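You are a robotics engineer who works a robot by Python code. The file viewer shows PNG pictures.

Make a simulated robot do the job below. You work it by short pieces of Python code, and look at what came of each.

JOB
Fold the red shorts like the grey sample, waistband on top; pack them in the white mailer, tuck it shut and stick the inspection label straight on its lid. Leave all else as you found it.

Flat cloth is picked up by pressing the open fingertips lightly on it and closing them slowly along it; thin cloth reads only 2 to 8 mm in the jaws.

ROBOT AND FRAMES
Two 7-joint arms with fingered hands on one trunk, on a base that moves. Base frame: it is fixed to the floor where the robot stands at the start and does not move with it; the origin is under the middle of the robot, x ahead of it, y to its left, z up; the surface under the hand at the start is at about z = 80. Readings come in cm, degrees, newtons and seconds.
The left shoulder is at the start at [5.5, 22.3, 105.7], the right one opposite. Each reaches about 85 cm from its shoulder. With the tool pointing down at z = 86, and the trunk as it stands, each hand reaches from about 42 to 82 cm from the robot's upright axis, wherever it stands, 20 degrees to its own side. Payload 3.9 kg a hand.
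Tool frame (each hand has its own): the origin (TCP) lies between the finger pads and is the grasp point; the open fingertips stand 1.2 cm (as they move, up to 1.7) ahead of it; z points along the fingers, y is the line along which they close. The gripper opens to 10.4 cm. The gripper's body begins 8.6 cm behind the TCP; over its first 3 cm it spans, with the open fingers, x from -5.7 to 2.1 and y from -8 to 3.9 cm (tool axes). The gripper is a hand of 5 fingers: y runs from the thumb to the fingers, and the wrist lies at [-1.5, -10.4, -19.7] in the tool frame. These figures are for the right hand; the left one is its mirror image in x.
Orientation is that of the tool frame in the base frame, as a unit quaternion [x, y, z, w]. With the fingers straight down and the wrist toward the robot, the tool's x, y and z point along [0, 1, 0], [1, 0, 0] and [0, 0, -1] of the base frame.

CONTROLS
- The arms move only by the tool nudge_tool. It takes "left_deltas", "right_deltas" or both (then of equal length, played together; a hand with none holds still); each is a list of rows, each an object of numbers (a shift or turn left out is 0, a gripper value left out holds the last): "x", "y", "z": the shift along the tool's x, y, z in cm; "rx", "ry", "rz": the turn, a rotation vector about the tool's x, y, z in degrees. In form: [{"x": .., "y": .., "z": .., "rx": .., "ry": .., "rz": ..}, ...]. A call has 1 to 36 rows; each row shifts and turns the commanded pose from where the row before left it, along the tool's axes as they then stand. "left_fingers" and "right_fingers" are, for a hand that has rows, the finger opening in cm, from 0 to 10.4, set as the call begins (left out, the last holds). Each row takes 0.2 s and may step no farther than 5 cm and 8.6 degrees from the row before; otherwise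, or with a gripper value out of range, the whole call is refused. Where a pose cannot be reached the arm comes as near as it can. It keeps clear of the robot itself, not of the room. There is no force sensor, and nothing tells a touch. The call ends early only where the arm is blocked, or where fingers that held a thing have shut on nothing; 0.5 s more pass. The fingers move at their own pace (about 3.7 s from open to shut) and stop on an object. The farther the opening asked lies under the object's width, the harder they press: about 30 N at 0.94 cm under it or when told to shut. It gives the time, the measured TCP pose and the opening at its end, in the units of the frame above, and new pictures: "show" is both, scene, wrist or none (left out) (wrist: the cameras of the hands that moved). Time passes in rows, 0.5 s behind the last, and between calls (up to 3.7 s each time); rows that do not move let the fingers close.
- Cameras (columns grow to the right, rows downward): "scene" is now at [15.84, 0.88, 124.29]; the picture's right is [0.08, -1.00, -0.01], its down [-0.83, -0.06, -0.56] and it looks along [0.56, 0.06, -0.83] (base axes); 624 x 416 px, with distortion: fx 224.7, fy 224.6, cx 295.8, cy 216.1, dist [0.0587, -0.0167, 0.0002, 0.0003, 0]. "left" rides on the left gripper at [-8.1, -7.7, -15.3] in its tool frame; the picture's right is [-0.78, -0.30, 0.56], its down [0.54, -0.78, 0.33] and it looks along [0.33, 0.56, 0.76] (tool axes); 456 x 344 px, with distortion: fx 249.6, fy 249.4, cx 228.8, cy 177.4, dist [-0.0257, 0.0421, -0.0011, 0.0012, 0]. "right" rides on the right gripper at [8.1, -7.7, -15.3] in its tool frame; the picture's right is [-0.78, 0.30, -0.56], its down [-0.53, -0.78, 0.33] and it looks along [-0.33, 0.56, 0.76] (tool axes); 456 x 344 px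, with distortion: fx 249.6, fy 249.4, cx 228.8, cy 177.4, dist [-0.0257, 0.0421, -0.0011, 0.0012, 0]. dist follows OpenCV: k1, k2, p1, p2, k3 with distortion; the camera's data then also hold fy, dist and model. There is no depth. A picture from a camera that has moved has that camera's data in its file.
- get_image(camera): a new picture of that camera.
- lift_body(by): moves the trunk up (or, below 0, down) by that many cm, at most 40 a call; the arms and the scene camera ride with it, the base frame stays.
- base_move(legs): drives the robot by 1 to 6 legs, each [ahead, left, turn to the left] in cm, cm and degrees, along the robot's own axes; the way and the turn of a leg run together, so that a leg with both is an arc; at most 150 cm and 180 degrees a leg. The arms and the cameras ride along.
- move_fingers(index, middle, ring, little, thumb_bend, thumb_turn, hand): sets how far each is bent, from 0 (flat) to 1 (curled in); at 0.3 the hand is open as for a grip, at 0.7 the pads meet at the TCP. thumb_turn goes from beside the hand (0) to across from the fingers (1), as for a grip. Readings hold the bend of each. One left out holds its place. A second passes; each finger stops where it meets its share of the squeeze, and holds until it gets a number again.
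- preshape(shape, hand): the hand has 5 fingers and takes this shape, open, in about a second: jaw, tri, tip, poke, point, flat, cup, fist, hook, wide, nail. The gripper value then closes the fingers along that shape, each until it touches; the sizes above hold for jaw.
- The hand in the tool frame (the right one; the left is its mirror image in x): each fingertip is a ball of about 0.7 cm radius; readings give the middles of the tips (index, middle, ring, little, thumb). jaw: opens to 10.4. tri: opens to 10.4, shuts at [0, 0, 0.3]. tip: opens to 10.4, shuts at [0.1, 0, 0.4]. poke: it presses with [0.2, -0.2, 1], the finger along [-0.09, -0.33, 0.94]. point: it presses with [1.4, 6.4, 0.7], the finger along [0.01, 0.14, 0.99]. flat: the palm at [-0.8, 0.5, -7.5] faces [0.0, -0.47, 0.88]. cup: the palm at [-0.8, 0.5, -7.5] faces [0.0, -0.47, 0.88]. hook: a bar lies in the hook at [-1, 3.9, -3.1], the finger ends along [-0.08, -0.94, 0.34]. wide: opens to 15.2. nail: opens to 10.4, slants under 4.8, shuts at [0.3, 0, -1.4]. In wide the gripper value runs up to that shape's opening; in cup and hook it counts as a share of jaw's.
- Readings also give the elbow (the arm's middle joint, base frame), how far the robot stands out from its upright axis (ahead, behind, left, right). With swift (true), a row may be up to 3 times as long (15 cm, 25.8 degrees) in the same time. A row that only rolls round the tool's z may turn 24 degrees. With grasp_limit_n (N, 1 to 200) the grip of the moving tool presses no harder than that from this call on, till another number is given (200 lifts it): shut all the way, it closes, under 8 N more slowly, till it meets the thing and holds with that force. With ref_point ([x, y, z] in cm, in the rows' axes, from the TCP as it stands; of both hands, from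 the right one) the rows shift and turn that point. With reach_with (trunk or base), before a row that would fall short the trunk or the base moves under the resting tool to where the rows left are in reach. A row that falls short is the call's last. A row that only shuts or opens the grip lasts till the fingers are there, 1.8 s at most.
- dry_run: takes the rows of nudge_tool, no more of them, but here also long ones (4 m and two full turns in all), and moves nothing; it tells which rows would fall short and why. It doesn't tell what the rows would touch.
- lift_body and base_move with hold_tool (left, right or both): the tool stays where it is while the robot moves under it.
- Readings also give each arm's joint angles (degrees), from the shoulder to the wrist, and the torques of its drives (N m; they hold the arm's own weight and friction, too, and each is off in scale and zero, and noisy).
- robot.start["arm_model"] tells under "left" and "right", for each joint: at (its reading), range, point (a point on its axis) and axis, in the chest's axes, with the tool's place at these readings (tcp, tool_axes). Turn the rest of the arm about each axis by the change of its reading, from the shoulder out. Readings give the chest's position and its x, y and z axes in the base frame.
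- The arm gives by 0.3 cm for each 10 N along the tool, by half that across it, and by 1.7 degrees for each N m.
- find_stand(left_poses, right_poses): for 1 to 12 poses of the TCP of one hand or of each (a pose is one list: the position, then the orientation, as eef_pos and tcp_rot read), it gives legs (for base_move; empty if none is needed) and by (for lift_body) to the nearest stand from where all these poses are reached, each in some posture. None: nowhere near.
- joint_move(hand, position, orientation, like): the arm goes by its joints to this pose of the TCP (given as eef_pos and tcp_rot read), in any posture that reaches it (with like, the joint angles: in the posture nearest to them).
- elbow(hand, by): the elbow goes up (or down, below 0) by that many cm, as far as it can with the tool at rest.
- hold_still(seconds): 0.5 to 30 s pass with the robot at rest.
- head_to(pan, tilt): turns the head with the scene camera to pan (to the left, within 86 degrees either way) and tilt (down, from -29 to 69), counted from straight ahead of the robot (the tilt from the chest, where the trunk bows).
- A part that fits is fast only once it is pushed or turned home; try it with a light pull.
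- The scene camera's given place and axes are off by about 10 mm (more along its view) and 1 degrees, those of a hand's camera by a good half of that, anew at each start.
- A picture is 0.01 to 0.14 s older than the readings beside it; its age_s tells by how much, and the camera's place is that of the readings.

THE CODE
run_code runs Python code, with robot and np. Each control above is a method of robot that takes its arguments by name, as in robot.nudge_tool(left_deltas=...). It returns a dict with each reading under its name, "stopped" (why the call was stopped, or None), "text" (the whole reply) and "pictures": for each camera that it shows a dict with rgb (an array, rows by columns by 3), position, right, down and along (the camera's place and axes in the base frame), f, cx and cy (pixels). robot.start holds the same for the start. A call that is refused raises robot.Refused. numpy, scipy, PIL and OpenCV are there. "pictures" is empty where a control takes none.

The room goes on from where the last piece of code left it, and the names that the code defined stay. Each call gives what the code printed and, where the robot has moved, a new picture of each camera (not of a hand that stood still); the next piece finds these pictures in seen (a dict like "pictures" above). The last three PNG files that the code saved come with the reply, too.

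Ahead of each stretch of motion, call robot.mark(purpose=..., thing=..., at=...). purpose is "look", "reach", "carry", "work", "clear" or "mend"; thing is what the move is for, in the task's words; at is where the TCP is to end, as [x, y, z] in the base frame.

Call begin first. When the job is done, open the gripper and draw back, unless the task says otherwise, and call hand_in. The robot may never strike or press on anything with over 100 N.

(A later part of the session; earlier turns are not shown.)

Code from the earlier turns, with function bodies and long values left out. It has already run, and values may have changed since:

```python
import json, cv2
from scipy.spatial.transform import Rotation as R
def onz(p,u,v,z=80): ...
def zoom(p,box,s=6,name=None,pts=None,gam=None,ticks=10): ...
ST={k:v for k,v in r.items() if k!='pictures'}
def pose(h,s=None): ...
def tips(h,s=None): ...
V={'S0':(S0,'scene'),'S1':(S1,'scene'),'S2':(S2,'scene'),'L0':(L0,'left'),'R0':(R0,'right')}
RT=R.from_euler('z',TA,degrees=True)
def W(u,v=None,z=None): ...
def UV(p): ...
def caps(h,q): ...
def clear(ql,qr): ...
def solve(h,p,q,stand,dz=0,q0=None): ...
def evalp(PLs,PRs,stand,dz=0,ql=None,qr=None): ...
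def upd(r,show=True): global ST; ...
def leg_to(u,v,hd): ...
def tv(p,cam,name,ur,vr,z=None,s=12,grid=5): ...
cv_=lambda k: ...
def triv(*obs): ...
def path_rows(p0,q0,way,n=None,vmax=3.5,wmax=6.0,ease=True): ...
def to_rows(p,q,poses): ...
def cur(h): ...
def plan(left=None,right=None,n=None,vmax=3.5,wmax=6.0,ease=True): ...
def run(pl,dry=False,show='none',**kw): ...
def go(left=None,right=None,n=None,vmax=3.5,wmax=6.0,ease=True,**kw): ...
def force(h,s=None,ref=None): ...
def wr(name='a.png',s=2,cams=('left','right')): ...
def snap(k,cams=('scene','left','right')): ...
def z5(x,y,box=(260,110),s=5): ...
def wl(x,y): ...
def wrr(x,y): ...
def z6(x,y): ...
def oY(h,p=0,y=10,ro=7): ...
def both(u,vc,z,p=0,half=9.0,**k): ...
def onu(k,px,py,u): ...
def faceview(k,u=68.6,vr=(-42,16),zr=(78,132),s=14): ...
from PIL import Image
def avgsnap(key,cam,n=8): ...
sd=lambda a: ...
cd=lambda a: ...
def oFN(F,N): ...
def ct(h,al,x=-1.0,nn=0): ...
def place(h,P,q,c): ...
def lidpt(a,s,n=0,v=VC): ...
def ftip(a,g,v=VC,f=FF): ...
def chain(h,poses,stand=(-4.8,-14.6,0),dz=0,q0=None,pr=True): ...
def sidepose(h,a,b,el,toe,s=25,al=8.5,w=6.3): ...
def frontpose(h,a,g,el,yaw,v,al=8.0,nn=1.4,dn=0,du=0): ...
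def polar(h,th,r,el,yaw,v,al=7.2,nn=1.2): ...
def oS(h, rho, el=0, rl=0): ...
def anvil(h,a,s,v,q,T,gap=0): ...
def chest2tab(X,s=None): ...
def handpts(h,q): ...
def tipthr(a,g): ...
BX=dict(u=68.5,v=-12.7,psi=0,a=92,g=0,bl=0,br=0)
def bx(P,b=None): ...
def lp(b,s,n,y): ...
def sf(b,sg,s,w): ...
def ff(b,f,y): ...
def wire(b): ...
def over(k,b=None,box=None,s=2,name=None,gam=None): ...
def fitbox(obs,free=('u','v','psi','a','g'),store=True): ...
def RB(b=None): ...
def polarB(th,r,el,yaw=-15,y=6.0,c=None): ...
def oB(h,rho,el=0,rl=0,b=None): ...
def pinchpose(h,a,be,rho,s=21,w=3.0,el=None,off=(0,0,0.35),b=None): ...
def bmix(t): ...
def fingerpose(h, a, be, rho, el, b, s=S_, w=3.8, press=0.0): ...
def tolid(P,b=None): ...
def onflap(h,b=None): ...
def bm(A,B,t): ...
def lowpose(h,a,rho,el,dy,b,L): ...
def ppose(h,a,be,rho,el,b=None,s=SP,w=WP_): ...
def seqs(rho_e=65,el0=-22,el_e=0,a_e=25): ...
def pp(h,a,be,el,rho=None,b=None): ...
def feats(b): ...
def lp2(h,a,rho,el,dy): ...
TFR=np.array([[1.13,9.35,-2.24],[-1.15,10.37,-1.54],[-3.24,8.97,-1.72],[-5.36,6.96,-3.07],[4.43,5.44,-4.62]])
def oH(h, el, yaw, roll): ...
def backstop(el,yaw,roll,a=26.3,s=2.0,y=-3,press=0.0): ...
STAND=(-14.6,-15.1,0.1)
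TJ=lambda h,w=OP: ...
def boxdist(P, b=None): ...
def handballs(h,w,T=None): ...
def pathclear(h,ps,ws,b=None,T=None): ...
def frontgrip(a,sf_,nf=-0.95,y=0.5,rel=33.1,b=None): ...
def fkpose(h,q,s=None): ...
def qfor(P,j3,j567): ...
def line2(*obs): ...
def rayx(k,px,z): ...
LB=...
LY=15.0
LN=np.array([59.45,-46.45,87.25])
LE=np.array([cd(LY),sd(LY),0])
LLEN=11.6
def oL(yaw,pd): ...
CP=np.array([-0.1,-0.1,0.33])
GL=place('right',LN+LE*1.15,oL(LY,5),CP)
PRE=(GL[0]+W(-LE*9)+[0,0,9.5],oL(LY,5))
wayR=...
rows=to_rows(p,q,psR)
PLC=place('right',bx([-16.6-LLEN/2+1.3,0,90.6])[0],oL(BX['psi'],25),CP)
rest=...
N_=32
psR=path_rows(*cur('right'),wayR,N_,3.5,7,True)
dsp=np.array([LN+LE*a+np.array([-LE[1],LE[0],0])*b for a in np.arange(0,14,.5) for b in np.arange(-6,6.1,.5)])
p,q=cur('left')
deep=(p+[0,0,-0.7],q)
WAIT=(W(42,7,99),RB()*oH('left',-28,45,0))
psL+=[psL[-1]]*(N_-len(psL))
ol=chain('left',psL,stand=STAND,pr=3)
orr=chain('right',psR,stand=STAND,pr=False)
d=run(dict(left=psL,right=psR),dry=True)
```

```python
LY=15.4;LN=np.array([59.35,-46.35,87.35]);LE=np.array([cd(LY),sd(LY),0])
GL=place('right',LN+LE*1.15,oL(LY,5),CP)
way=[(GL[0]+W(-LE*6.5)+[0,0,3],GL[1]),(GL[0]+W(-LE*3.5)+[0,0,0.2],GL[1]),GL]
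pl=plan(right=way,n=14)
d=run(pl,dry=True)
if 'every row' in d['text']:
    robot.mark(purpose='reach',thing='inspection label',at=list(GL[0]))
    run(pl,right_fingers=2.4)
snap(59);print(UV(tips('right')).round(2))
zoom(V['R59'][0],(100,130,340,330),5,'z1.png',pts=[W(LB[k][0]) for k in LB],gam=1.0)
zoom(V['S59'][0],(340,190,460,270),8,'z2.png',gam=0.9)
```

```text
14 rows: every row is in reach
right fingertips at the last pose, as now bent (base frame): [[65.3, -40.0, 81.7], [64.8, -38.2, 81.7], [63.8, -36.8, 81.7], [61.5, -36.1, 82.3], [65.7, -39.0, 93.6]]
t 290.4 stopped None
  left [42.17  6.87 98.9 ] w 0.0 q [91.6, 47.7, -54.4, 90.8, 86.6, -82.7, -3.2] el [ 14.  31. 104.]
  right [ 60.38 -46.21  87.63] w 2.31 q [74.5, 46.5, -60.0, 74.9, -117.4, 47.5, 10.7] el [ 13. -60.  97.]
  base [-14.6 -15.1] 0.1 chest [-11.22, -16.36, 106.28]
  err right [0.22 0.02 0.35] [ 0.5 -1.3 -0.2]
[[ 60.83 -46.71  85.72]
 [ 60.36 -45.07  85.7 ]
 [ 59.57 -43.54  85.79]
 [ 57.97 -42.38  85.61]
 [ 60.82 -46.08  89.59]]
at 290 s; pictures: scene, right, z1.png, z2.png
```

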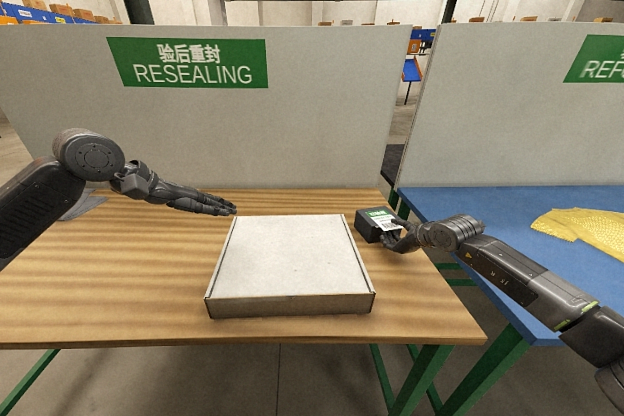

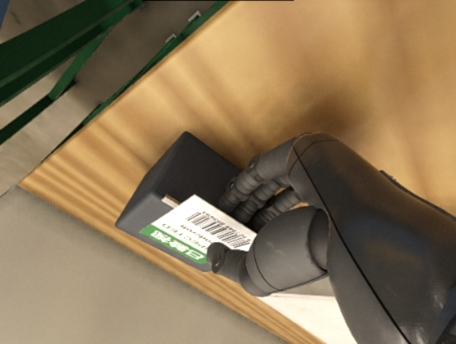

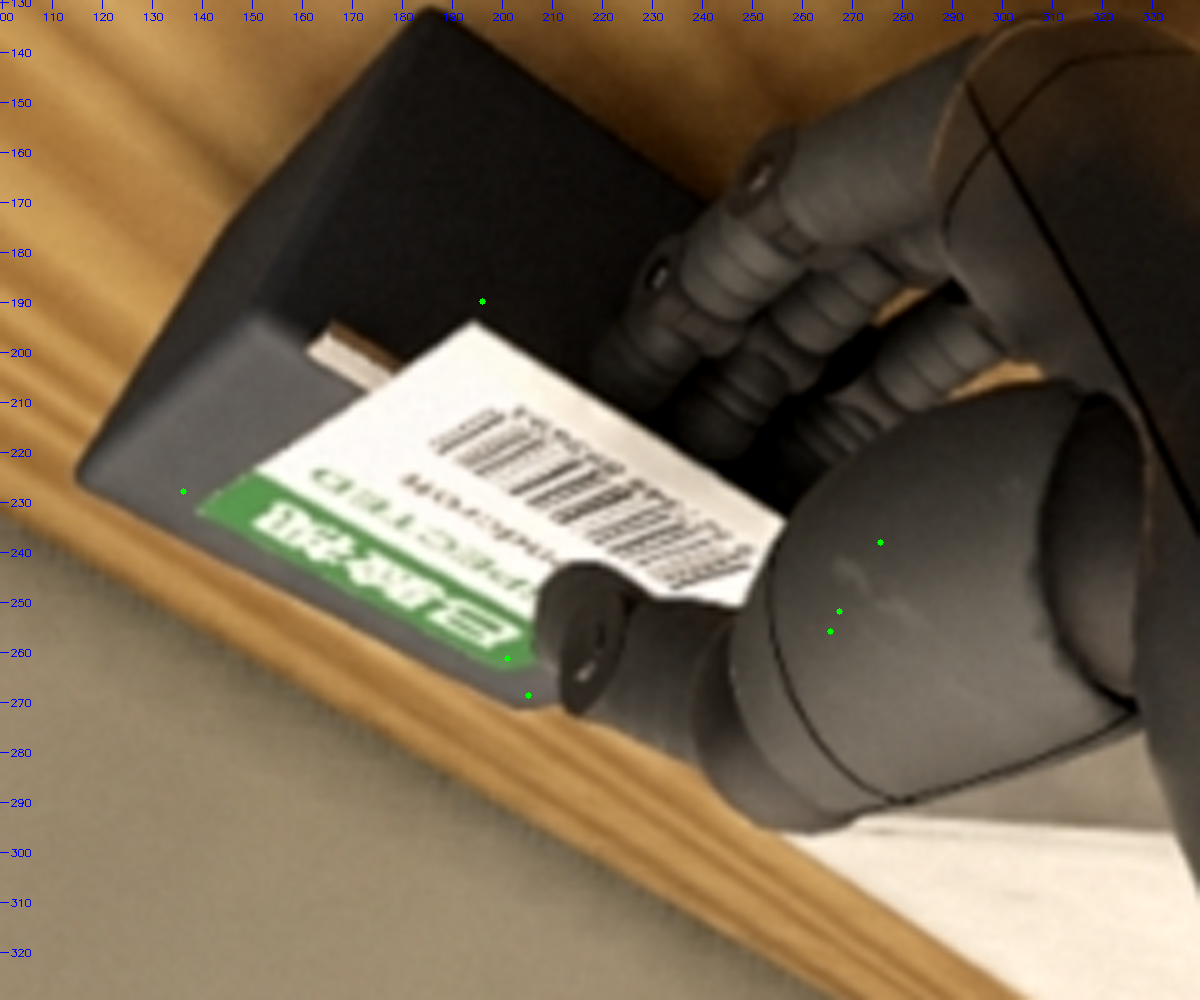

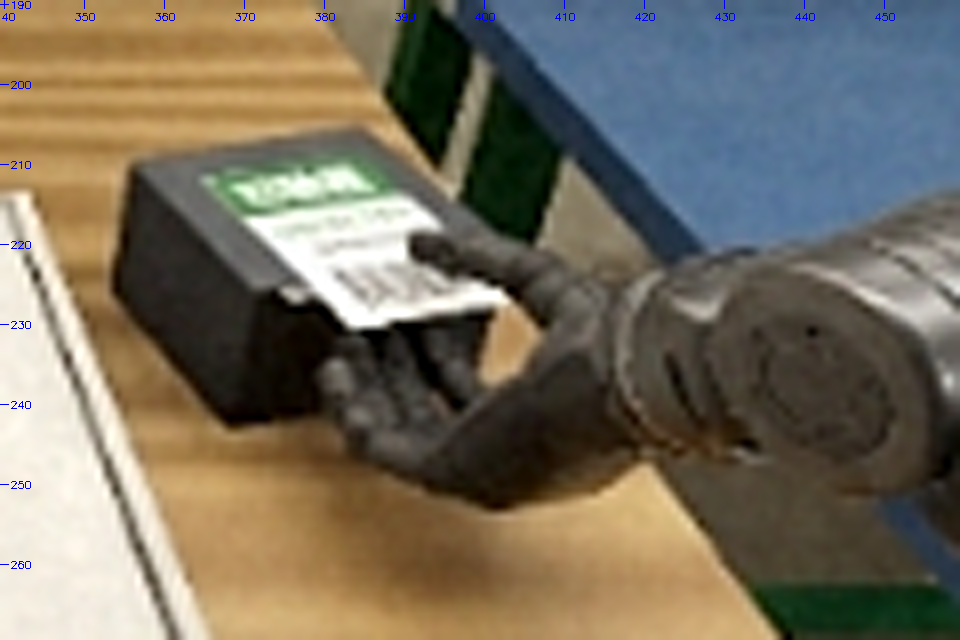

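```python
G2=(GL[0]+W(-LE*0.12)+[0,0,-0.22],GL[1])
robot.mark(purpose='carry',thing='inspection label',at=list(PLC[0]))
r=go(right=[G2],n=6,right_fingers=0,grasp_limit_n=15)
print(UV(tips('right')).round(2),ST['right_bend'])
snap(60,('scene','right'));REFR=dict(ST)
P0=UV(G2[0]+G2[1].apply(CP));Lp=10.3
way=[place('right',P0+LE*Lp*(1-cd(t))+[0,0,Lp*sd(t)],oL(LY,5+t*0.8),CP) for t in(6,13,20)]
pl=plan(right=way,n=8)
d=run(pl,dry=True)
if 'every row' in d['text'] and ST['right_gripper_width']<0.4:
    run(pl);print(force('right',ref=REFR))
snap(61,('scene','right'))
a=zoom(V['R60'][0],(100,130,340,330),4,None,gam=1.0);b=zoom(V['R61'][0],(100,130,340,330),4,None,gam=1.0)
Image.fromarray(np.hstack([a,b])).save('z1.png')
zoom(V['S61'][0],(340,180,460,260),8,'z2.png',gam=0.9)
```

```text
t 292.7 stopped None
  left [42.18  6.88 98.9 ] w 0.0 q [91.6, 47.7, -54.4, 90.9, 86.6, -82.7, -3.2] el [ 14.  31. 104.]
  right [ 60.44 -46.2   87.53] w 0.0 q [74.4, 46.5, -60.0, 74.9, -117.5, 47.2, 10.7] el [ 13. -60.  97.]
  base [-14.6 -15.1] 0.1 chest [-11.18, -16.35, 106.29]
  err right [0.39 0.06 0.47] [ 0.5 -1.4 -0.3]
[[ 60.84 -46.71  87.01]
 [ 60.52 -45.01  87.03]
 [ 59.66 -43.56  87.6 ]
 [ 58.24 -42.33  87.41]
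 [ 60.69 -46.09  88.05]] [0.71, 0.71, 0.72, 0.72, 0.71, 1.0]
8 rows: every row is in reach
right fingertips at the last pose, as now bent (base frame): [[65.9, -39.6, 90.5], [65.4, -38.0, 90.4], [64.5, -36.5, 91.0], [62.9, -35.5, 91.3], [65.9, -39.0, 91.5]]
t 295.5 stopped None
  left [42.24  6.88 98.94] w 0.0 q [91.7, 47.6, -54.4, 90.6, 86.6, -82.8, -3.3] el [ 14.  30. 104.]
  right [ 60.84 -46.21  91.06] w 0.0 q [87.3, 39.3, -62.0, 62.5, -110.3, 69.6, 3.7] el [ 17. -57. 101.]
  base [-14.6 -15.1] 0.1 chest [-11.19, -16.35, 106.28]
  err right [ 0.2  -0.11  0.38] [ 0.6 -1.7 -0. ]
[ 0.1 -0.6 -2.8]
at 296 s; pictures: scene, right, z1.png, z2.png
```

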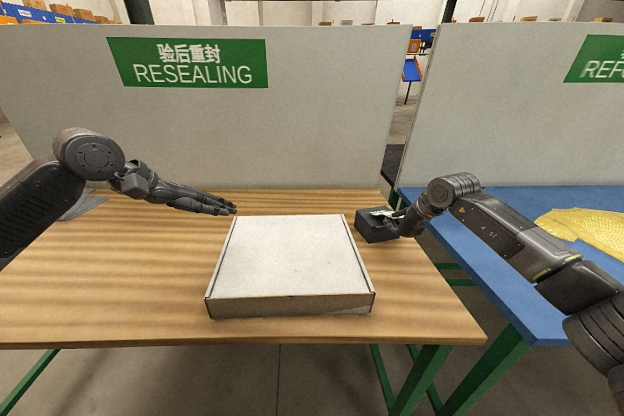

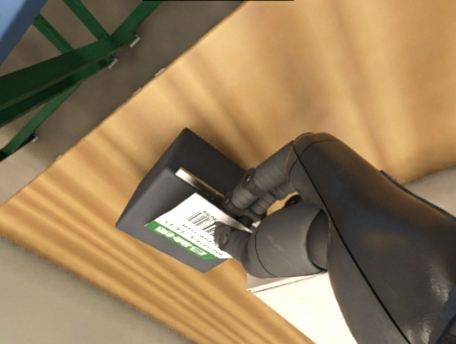

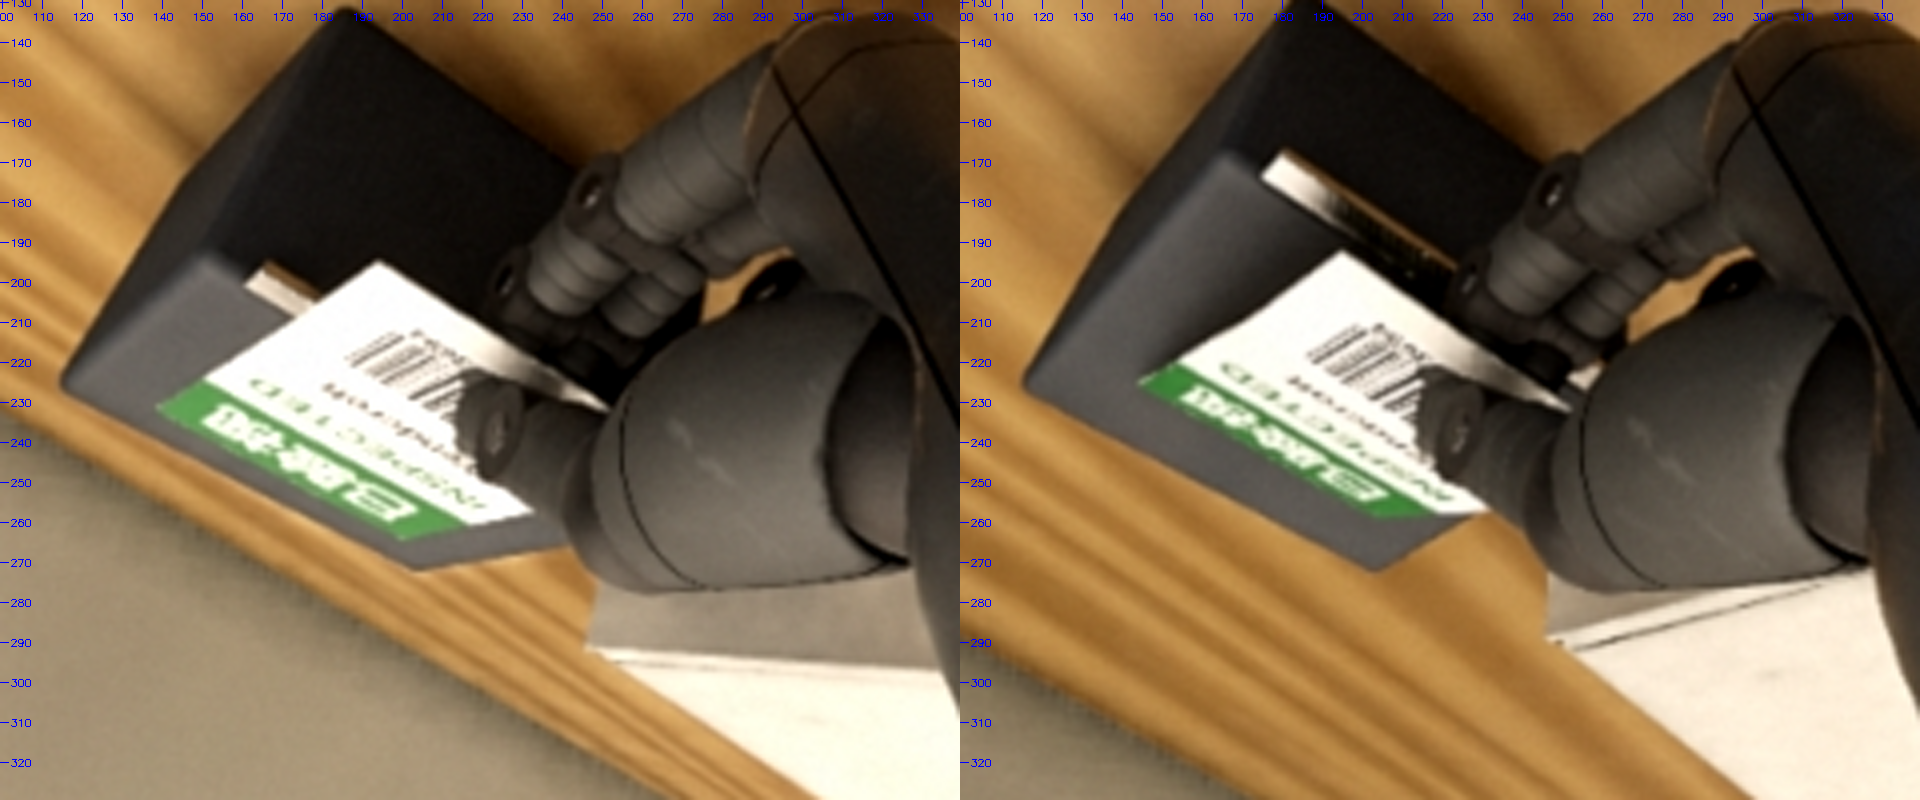

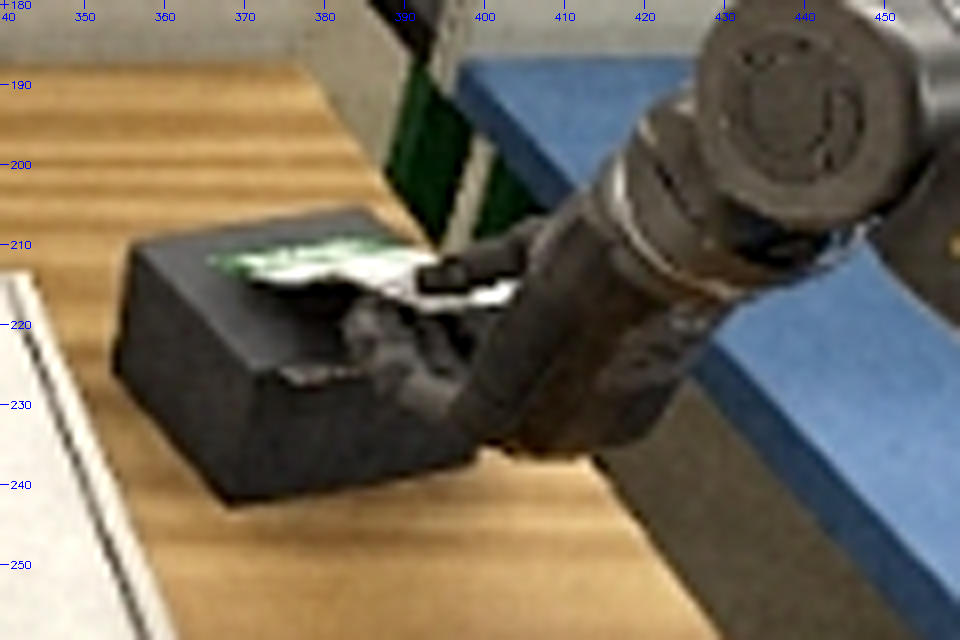

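```python
way=[place('right',P0+LE*Lp*(1-cd(30))+[0,0,Lp*sd(30)],oL(LY,22),CP),place('right',P0+LE*1.0+[0,0,8.5],oL(LY,17),CP),place('right',P0-LE*1.5+[0,1.5,11.5],oL(LY-2,10),CP)]
pl=plan(right=way,n=9)
d=run(pl,dry=True)
if 'every row' in d['text']:
    run(pl);print(force('right',ref=REFR))
snap(62,('scene','right'))
zoom(V['R62'][0],(100,100,340,300),5,'z1.png',gam=1.0)
zoom(V['S62'][0],(340,160,460,260),8,'z2.png',gam=0.9)
```

```text
9 rows: every row is in reach
right fingertips at the last pose, as now bent (base frame): [[63.6, -38.9, 98.4], [63.2, -37.3, 98.3], [62.3, -35.8, 98.9], [60.6, -34.8, 98.9], [63.5, -38.4, 99.4]]
t 297.8 stopped None
  left [42.24  6.87 98.94] w 0.0 q [91.6, 47.5, -54.5, 90.5, 86.6, -82.7, -3.3] el [ 14.  30. 104.]
  right [ 58.57 -45.37  98.85] w 0.0 q [88.7, 46.7, -60.7, 78.8, -113.4, 66.5, 15.7] el [ 14. -60. 102.]
  base [-14.6 -15.1] 0.1 chest [-11.24, -16.37, 106.34]
  err right [-0.02 -0.22  0.26] [ 0.6 -1.3 -0.3]
[-3.1 -1.2 -1.1]
at 298 s; pictures: scene, right, z1.png, z2.png
```

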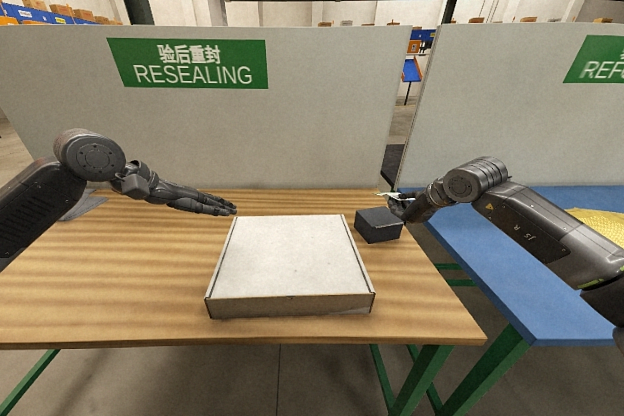

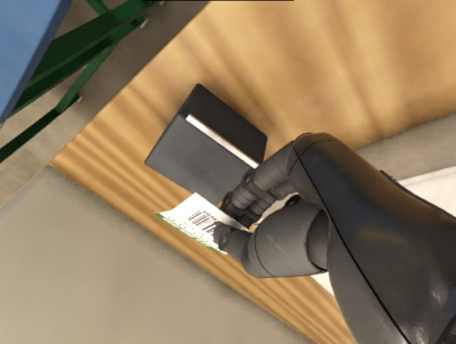

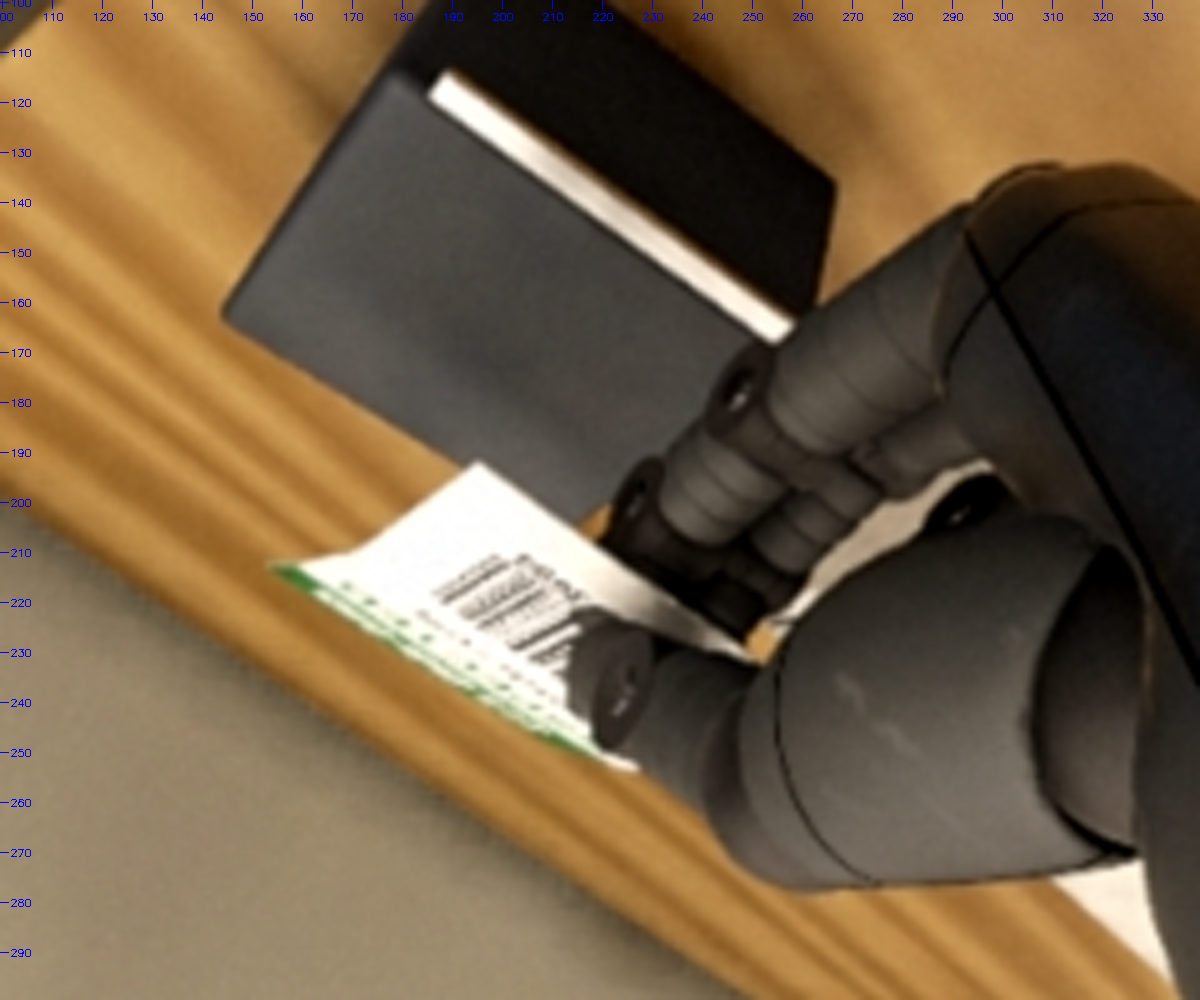

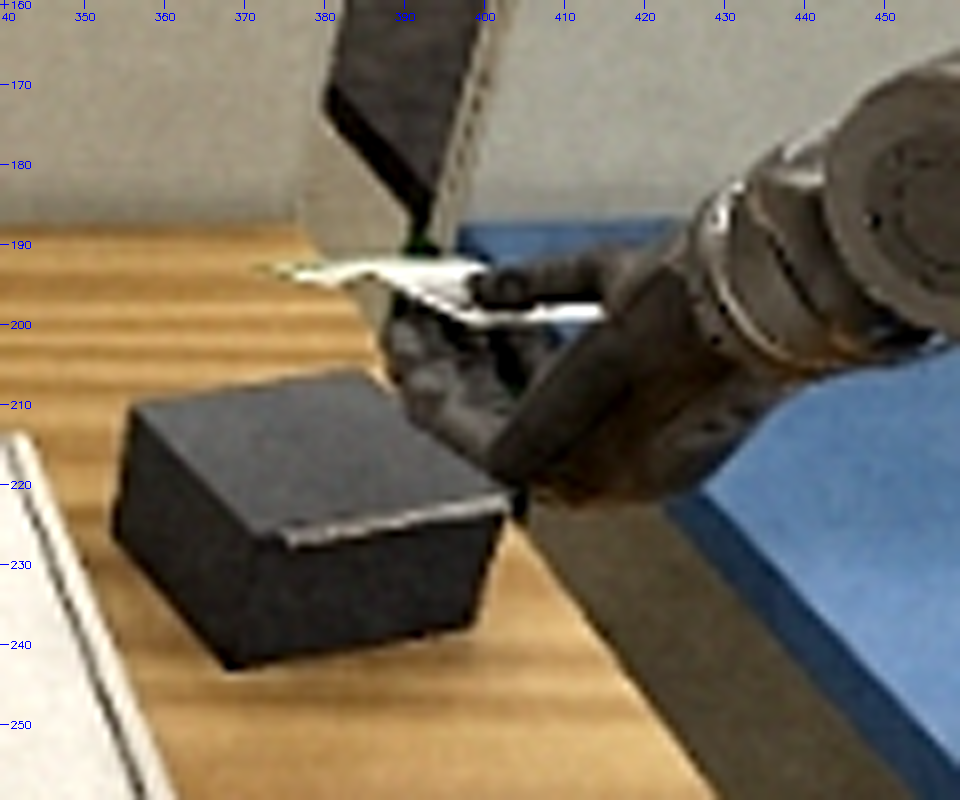

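```python
fitbox([('S58','ftl',(203.6,297)),('S58','ftr',(374.8,291.7)),('S58','fbl',(210,317.8)),('S58','fbr',(369.7,312.7)),('L58','ftl',(385,261.5))],free=('u','v','psi'))
e1=UV(onz(cv_('L58'),190,192,87.45));e2=UV(onz(cv_('L58'),376,248,87.45));print('left gap line',e1.round(2),e2.round(2),np.degrees(np.arctan2(e1[1]-e2[1],e1[0]-e2[0])).round(2))
tv(*V['S62'],'z2.png',(30,72),(-36,10),z=87.45,s=20)
HOV=place('right',bx([-16.6-LLEN/2+1.4,0,97.0])[0],oL(BX['psi'],14),CP)
pl=plan(right=[(W(52,-31,99.5),oL(8,11)),HOV],n=16)
pl['left']=path_rows(*cur('left'),[(W(46,1,96.5),cur('left')[1])],16,3.5,6,True)
d=run(pl,dry=True)
if 'every row' in d['text']:
    robot.mark(purpose='carry',thing='inspection label',at=list(PLC[0]))
    run(pl)
snap(63)
zoom(V['S63'][0],(230,190,360,290),8,'z1.png',gam=1.2)
wr('w.png',2)
```

```text
{'u': 67.74, 'v': -12.48, 'psi': 2.73, 'a': 0, 'g': 90, 'bl': 90, 'br': 90} res [-0.5  3.  -0.1  0.4 -0.2  2.6 -0.2 -0.3 -1.5 -0.9]
left gap line [59.63  4.72 87.45] [34.2   3.96 87.45] 1.72
16 rows: every row is in reach
left fingertips at the last pose, as now bent (base frame): [[52.6, -0.4, 98.6], [54.9, 0.5, 98.4], [55.6, 2.8, 98.9], [54.9, 6.0, 99.8], [47.9, -0.5, 101.2]]
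right fingertips at the last pose, as now bent (base frame): [[48.1, -8.9, 96.6], [47.9, -7.2, 96.7], [47.4, -5.6, 97.2], [45.9, -4.3, 97.3], [48.1, -8.4, 97.6]]
t 302.2 stopped None
  left [46.23  0.97 96.44] w 0.0 q [92.2, 37.5, -59.3, 83.0, 81.6, -78.2, -1.7] el [ 18.  26. 104.]
  right [ 46.59 -13.68  97.21] w 0.0 q [96.0, 11.6, -75.5, 94.1, -131.9, 93.9, 73.1] el [ 23. -42. 105.]
  base [-14.6 -15.1] 0.1 chest [-11.24, -16.24, 106.39]
  err right [ 0.16 -0.08  0.23] [ 0.3 -1.4 -0.1]
  err left [ 0.23 -0.03 -0.06] [-0.1 -0.1 -0.1]
at 302 s; pictures: scene, right, left, z2.png, z1.png, w.png
```

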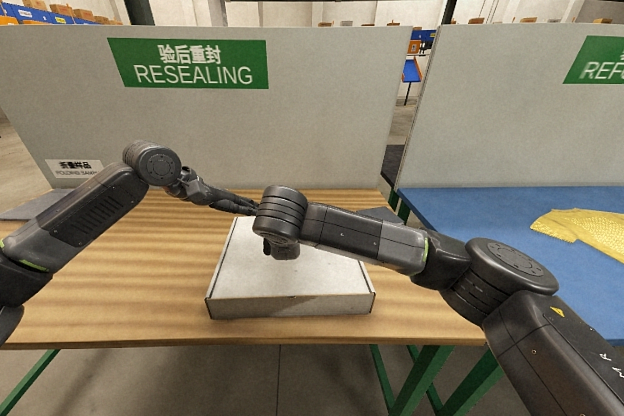

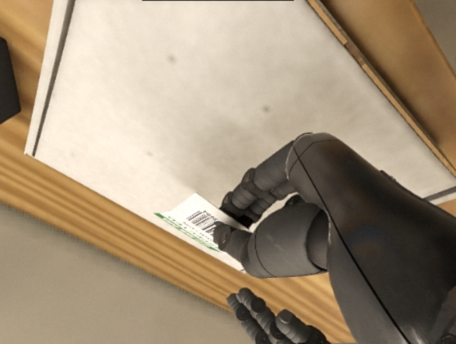

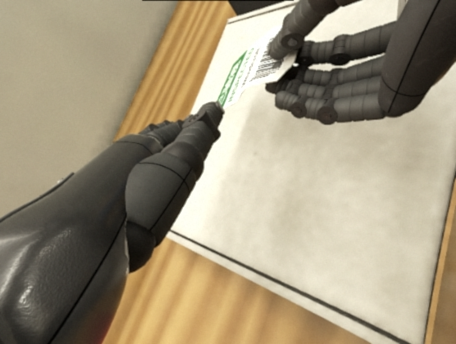

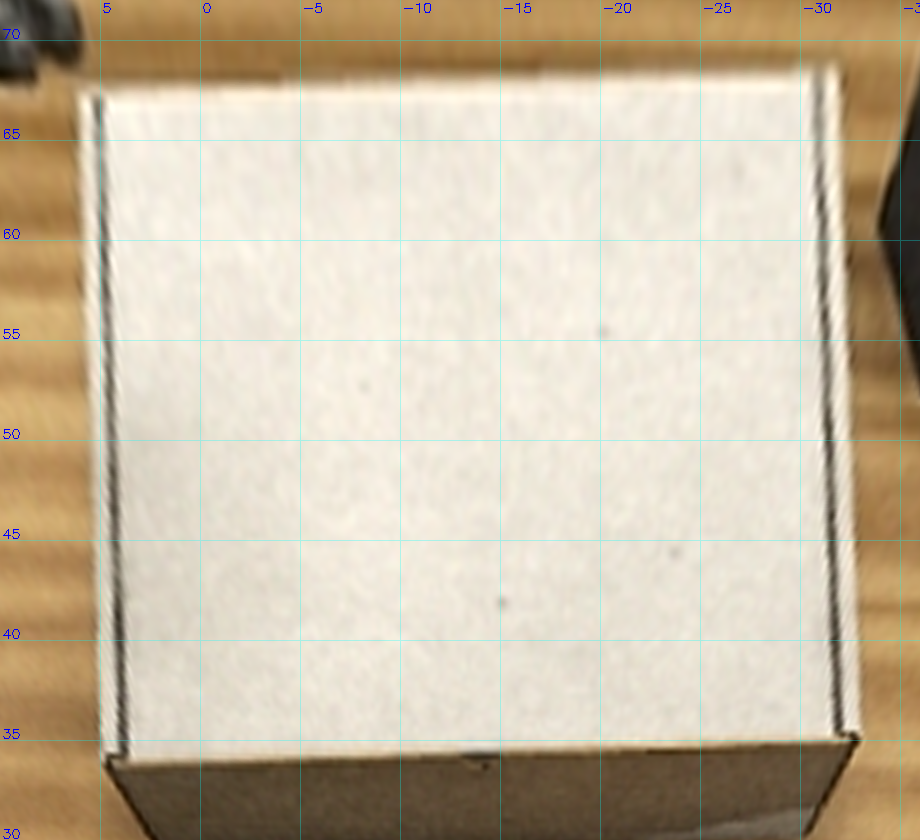

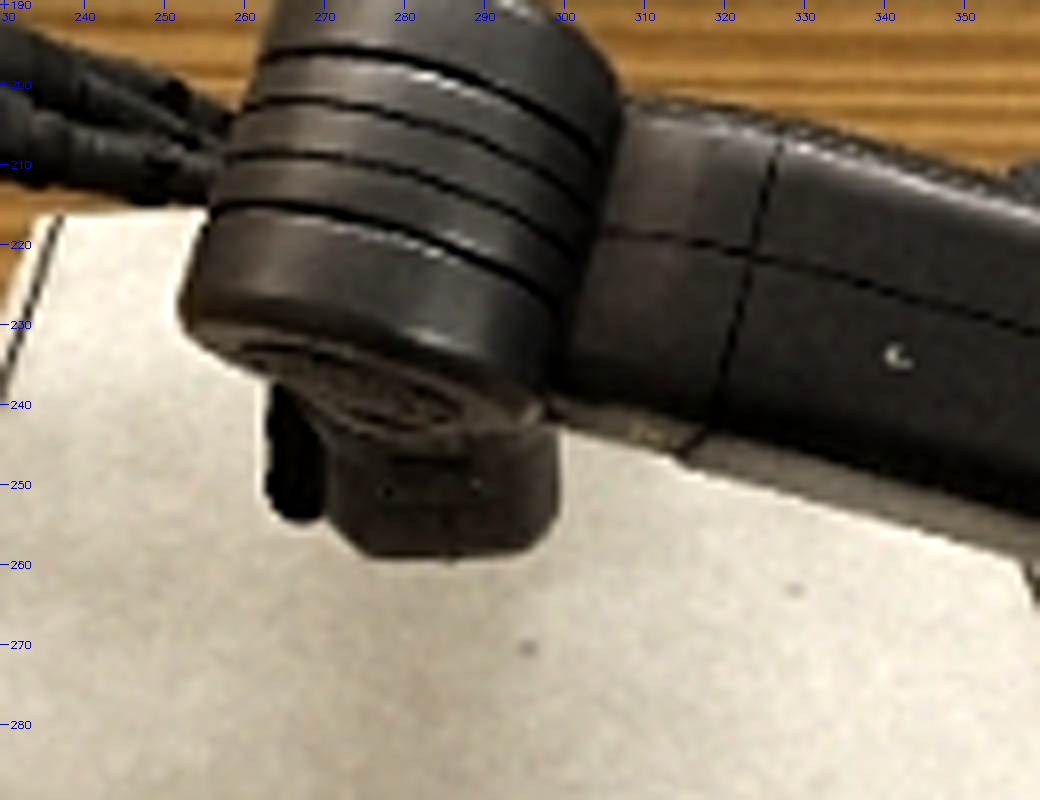

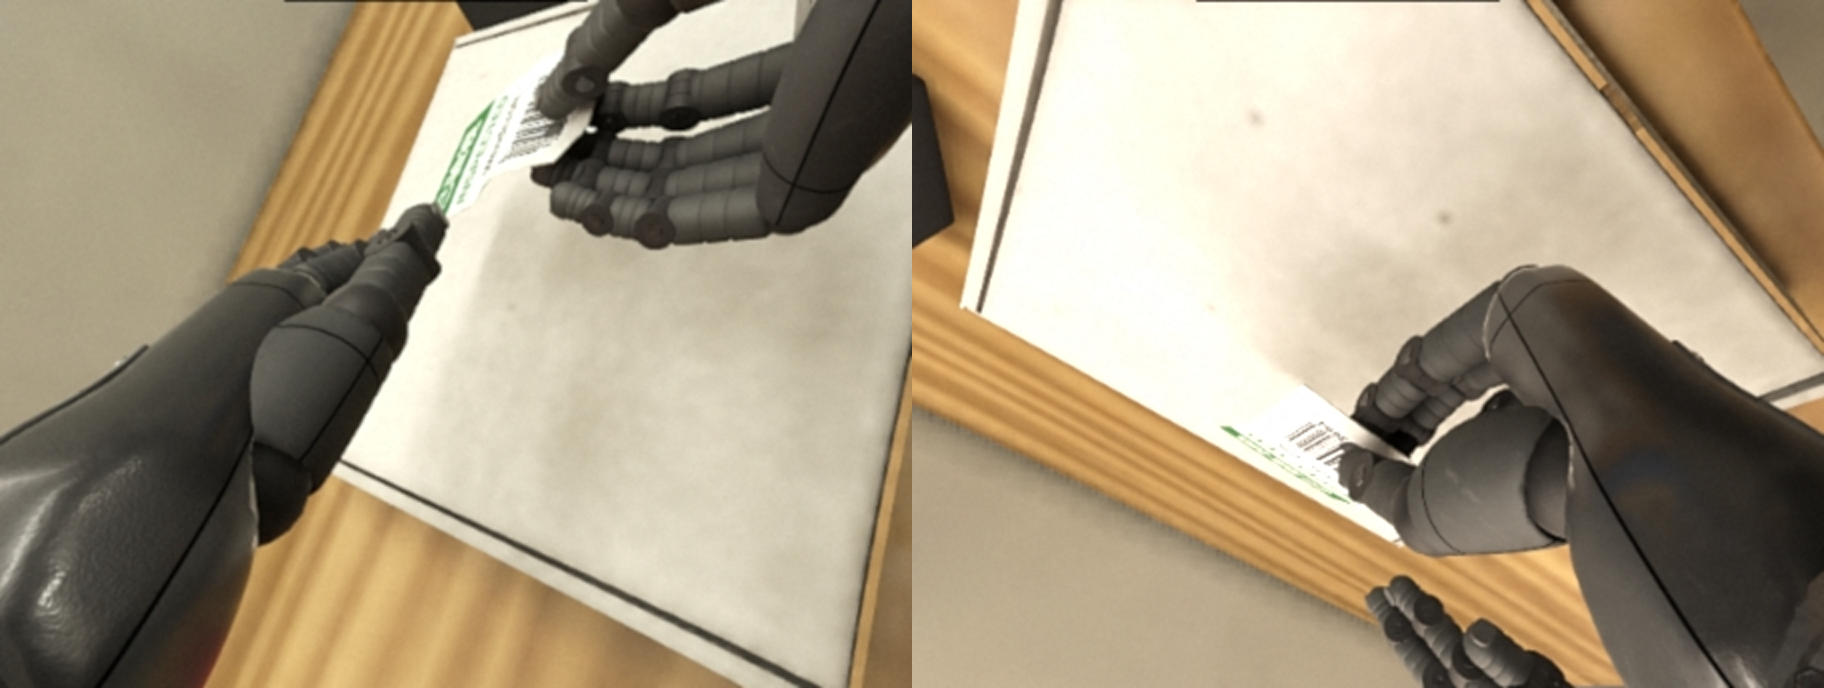

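```python
BX.update(u=67.9,v=-12.9,psi=1.9)
a=zoom(V['L63'][0],(200,15,310,125),8,None,gam=2.5);b=zoom(V['R63'][0],(140,170,250,280),8,None,gam=2.5)
Image.fromarray(np.hstack([a,b])).save('z1.png')
```

```text
at 302 s; pictures: z1.png
```

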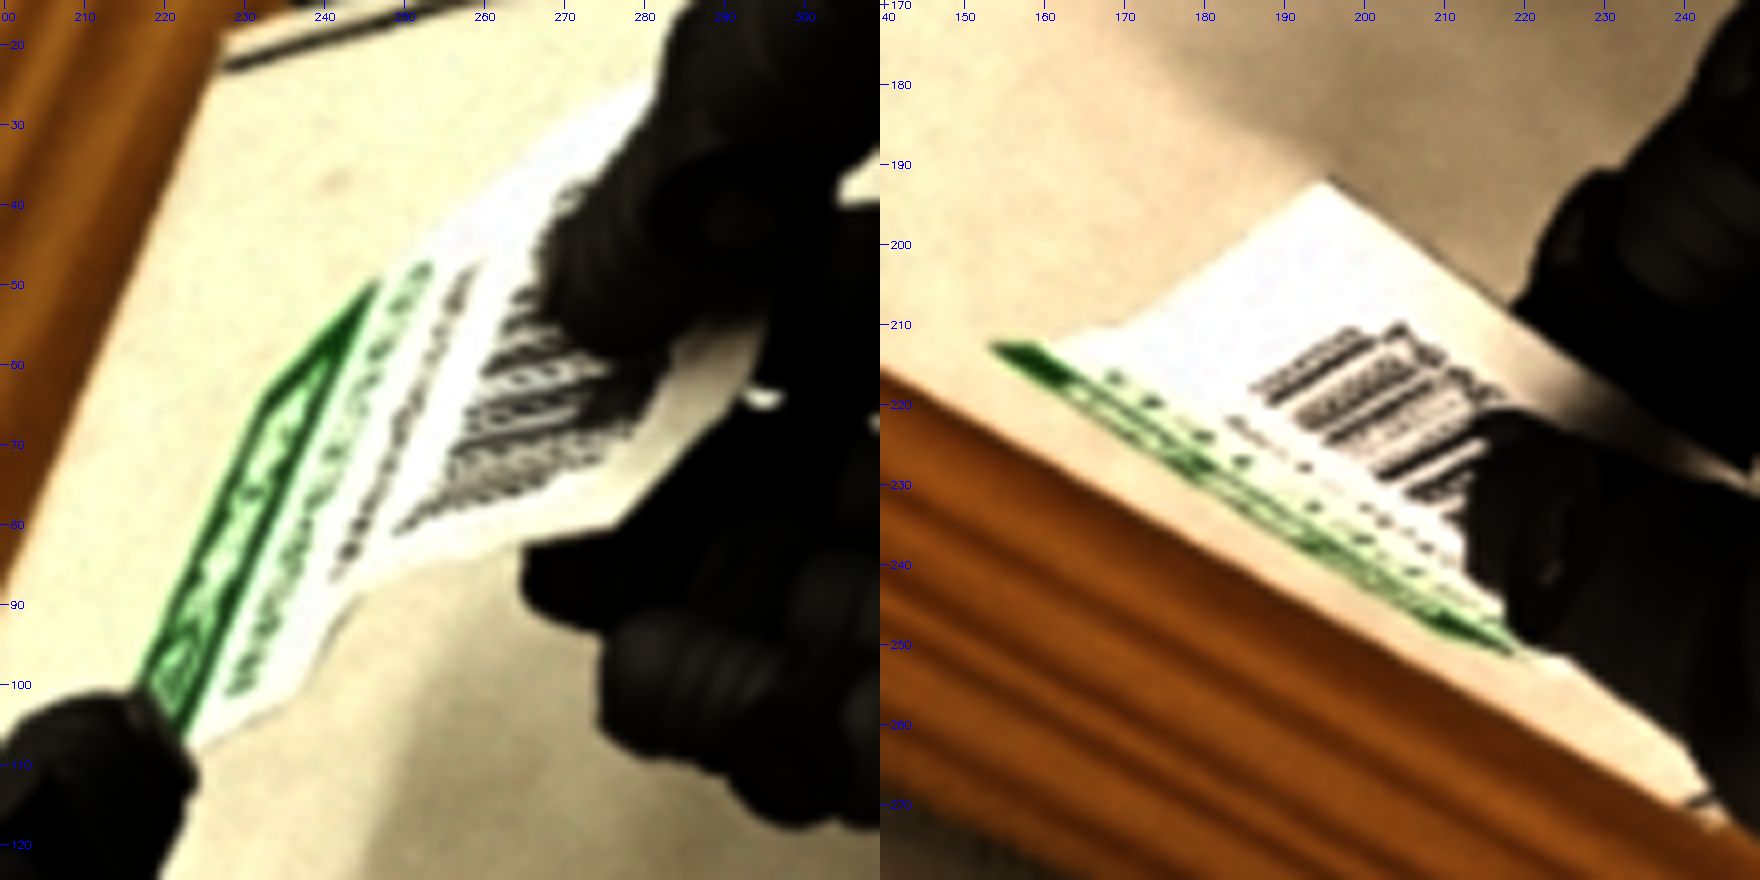

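```python
FR_=triv(('L63',(232.5,64.5)),('R63',(153,212.5)));GR_=triv(('L63',(246.7,49.3)),('R63',(159.5,212.5)));GL_=triv(('L63',(222.7,107.5)),('R63',(219,251.3)))
print(FR_,GR_,GL_)
e=GL_[0]-GR_[0];print('header line yaw',np.degrees(np.arctan2(-e[0],e[1])).round(1),np.linalg.norm(e).round(1))
# near-right corner rides with the hand
for k in('R59','R60','R61','R62','R63'): print(k)
p,q=pose('right');print('NR',UV(onz(cv_('R63'),195,191.5,97.1)).round(2))
for px in((232.5,64.5),(216.3,100)): print(UV(onz(cv_('L63'),*px,FR_[0][2])).round(2))
for px in((246.7,49.3),(222.7,107.5)): print(UV(onz(cv_('L63'),*px,GR_[0][2])).round(2))
print(UV(tips('right')).round(2))
```

```text
(array([ 56.2, -16.8,  93.3]), [0.02, 0.02]) (array([ 53.1, -17. ,  94.9]), [0.04, 0.04]) (array([52.8, -9.8, 95.3]), [0.05, 0.05])
header line yaw 2.4 7.2
R59
R60
R61
R62
R63
NR [ 45.46 -17.51  97.1 ]
[ 56.19 -16.76  93.3 ]
[ 56.45 -11.95  93.3 ]
[ 53.17 -17.05  94.9 ]
[ 53.22 -10.01  94.9 ]
[[ 46.79 -14.26  96.66]
 [ 46.86 -12.52  96.73]
 [ 46.41 -10.92  97.3 ]
 [ 45.27  -9.42  97.27]
 [ 46.9  -13.76  97.68]]
at 302 s; pictures: none, as the robot has not moved
```

```python
print(CP, LLEN, BX, STAND)
snap(64)
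wr('w.png',2)
```

```text
[-0.1  -0.1   0.33] 11.6 {'u': 67.9, 'v': -12.9, 'psi': 1.9, 'a': 0, 'g': 90, 'bl': 90, 'br': 90} (-14.6, -15.1, 0.1)
at 302 s; pictures: w.png
```

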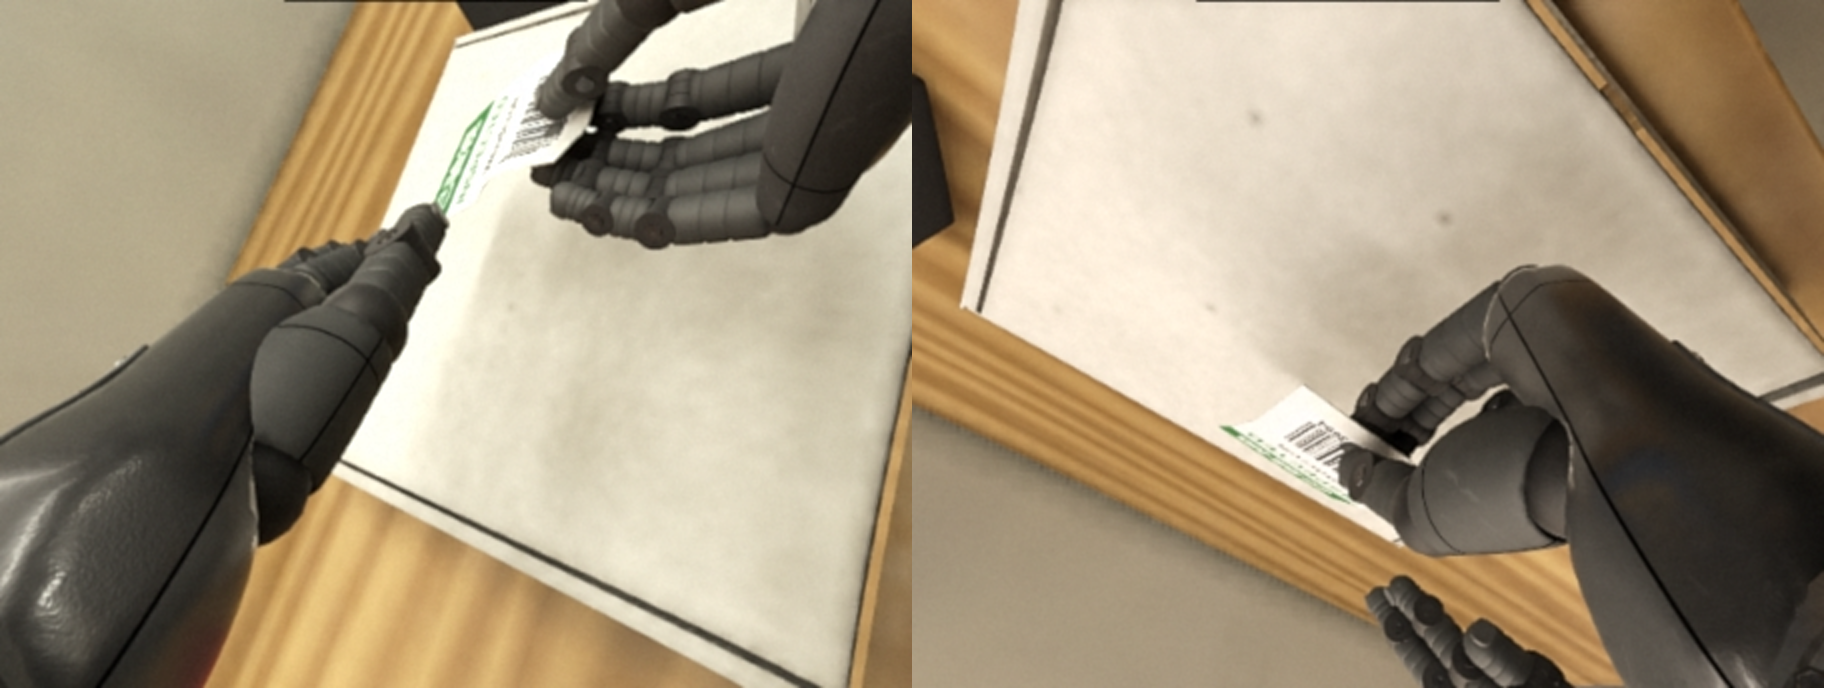

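```python
zoom(V['L64'][0],(190,10,350,140),6,'a.png')
zoom(V['R64'][0],(130,170,290,290),6,'b.png')
Image.fromarray(cv2.resize(V['S64'][0]['rgb'],None,fx=2,fy=2,interpolation=cv2.INTER_CUBIC)).save('c.png')
for h in('left','right'):
    print(h,UV(pose(h)[0]).round(2),UV(cur(h)[0]).round(2)); print(UV(tips(h)).round(1))
Pp=bx([-16.6-LLEN/2+1.4,0,90.6])[0];print(Pp)
pr_=place('right',Pp,oL(1.7,25),CP)
pl=plan(right=[pr_],vmax=1.2,wmax=3)
d=run(pl,dry=True)
c=chain('right',pl['right'],stand=STAND)
print(ST.keys())
```

```text
left [46.23  0.97 96.44] [46.   1.  96.5]
[[ 5.220e+01 -6.200e+00  9.870e+01]
 [ 5.470e+01 -5.700e+00  9.830e+01]
 [ 5.550e+01 -3.400e+00  9.890e+01]
 [ 5.520e+01 -1.000e-01  9.990e+01]
 [ 4.750e+01 -5.700e+00  1.011e+02]]
right [ 46.59 -13.68  97.21] [ 46.42 -13.6   96.98]
[[ 46.8 -14.3  96.7]
 [ 46.9 -12.5  96.7]
 [ 46.4 -10.9  97.3]
 [ 45.3  -9.4  97.3]
 [ 46.9 -13.8  97.7]]
[ 46.91154547 -13.59625875  90.6       ]
7 rows: every row is in reach
right fingertips at the last pose, as now bent (base frame): [[48.3, -9.0, 90.3], [48.2, -7.3, 90.4], [47.7, -5.6, 90.9], [46.3, -4.3, 91.2], [48.5, -8.5, 91.3]]
    0 [ 46. -14.  97.] [  96.   10.  -75.   92. -130.   95.   73.] 0.03 20
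    1 [ 46. -14.  96.] [  95.   10.  -75.   91. -129.   94.   72.] 0.01 21
    2 [ 46. -14.  94.] [  94.    9.  -75.   90. -128.   94.   72.] 0.02 21
    4 [ 47. -14.  92.] [  93.    9.  -75.   87. -126.   94.   71.] 0.02 21
    5 [ 47. -14.  91.] [  92.    8.  -76.   86. -126.   94.   70.] 0.02 21
    6 [ 47. -14.  91.] [  92.    8.  -76.   85. -125.   94.   70.] 0.0 21
dict_keys(['stopped', 'text', 'time_s', 'left_eef_pos', 'left_tcp_rot', 'left_gripper_width', 'left_shape', 'left_bend', 'left_fingertips', 'left_joint angles', 'left_joint torques', 'left_elbow', 'right_eef_pos', 'right_tcp_rot', 'right_gripper_width', 'right_shape', 'right_bend', 'right_fingertips', 'right_joint angles', 'right_joint torques', 'right_elbow', "left joints allow a turn about the tool's z of", "right joints allow a turn about the tool's z of", 'trunk travel left (down, up)', 'robot x, y, heading', 'stands out', 'chest position', 'chest axes', 'head pan, tilt'])
at 302 s; pictures: scene, a.png, b.png, c.png
```

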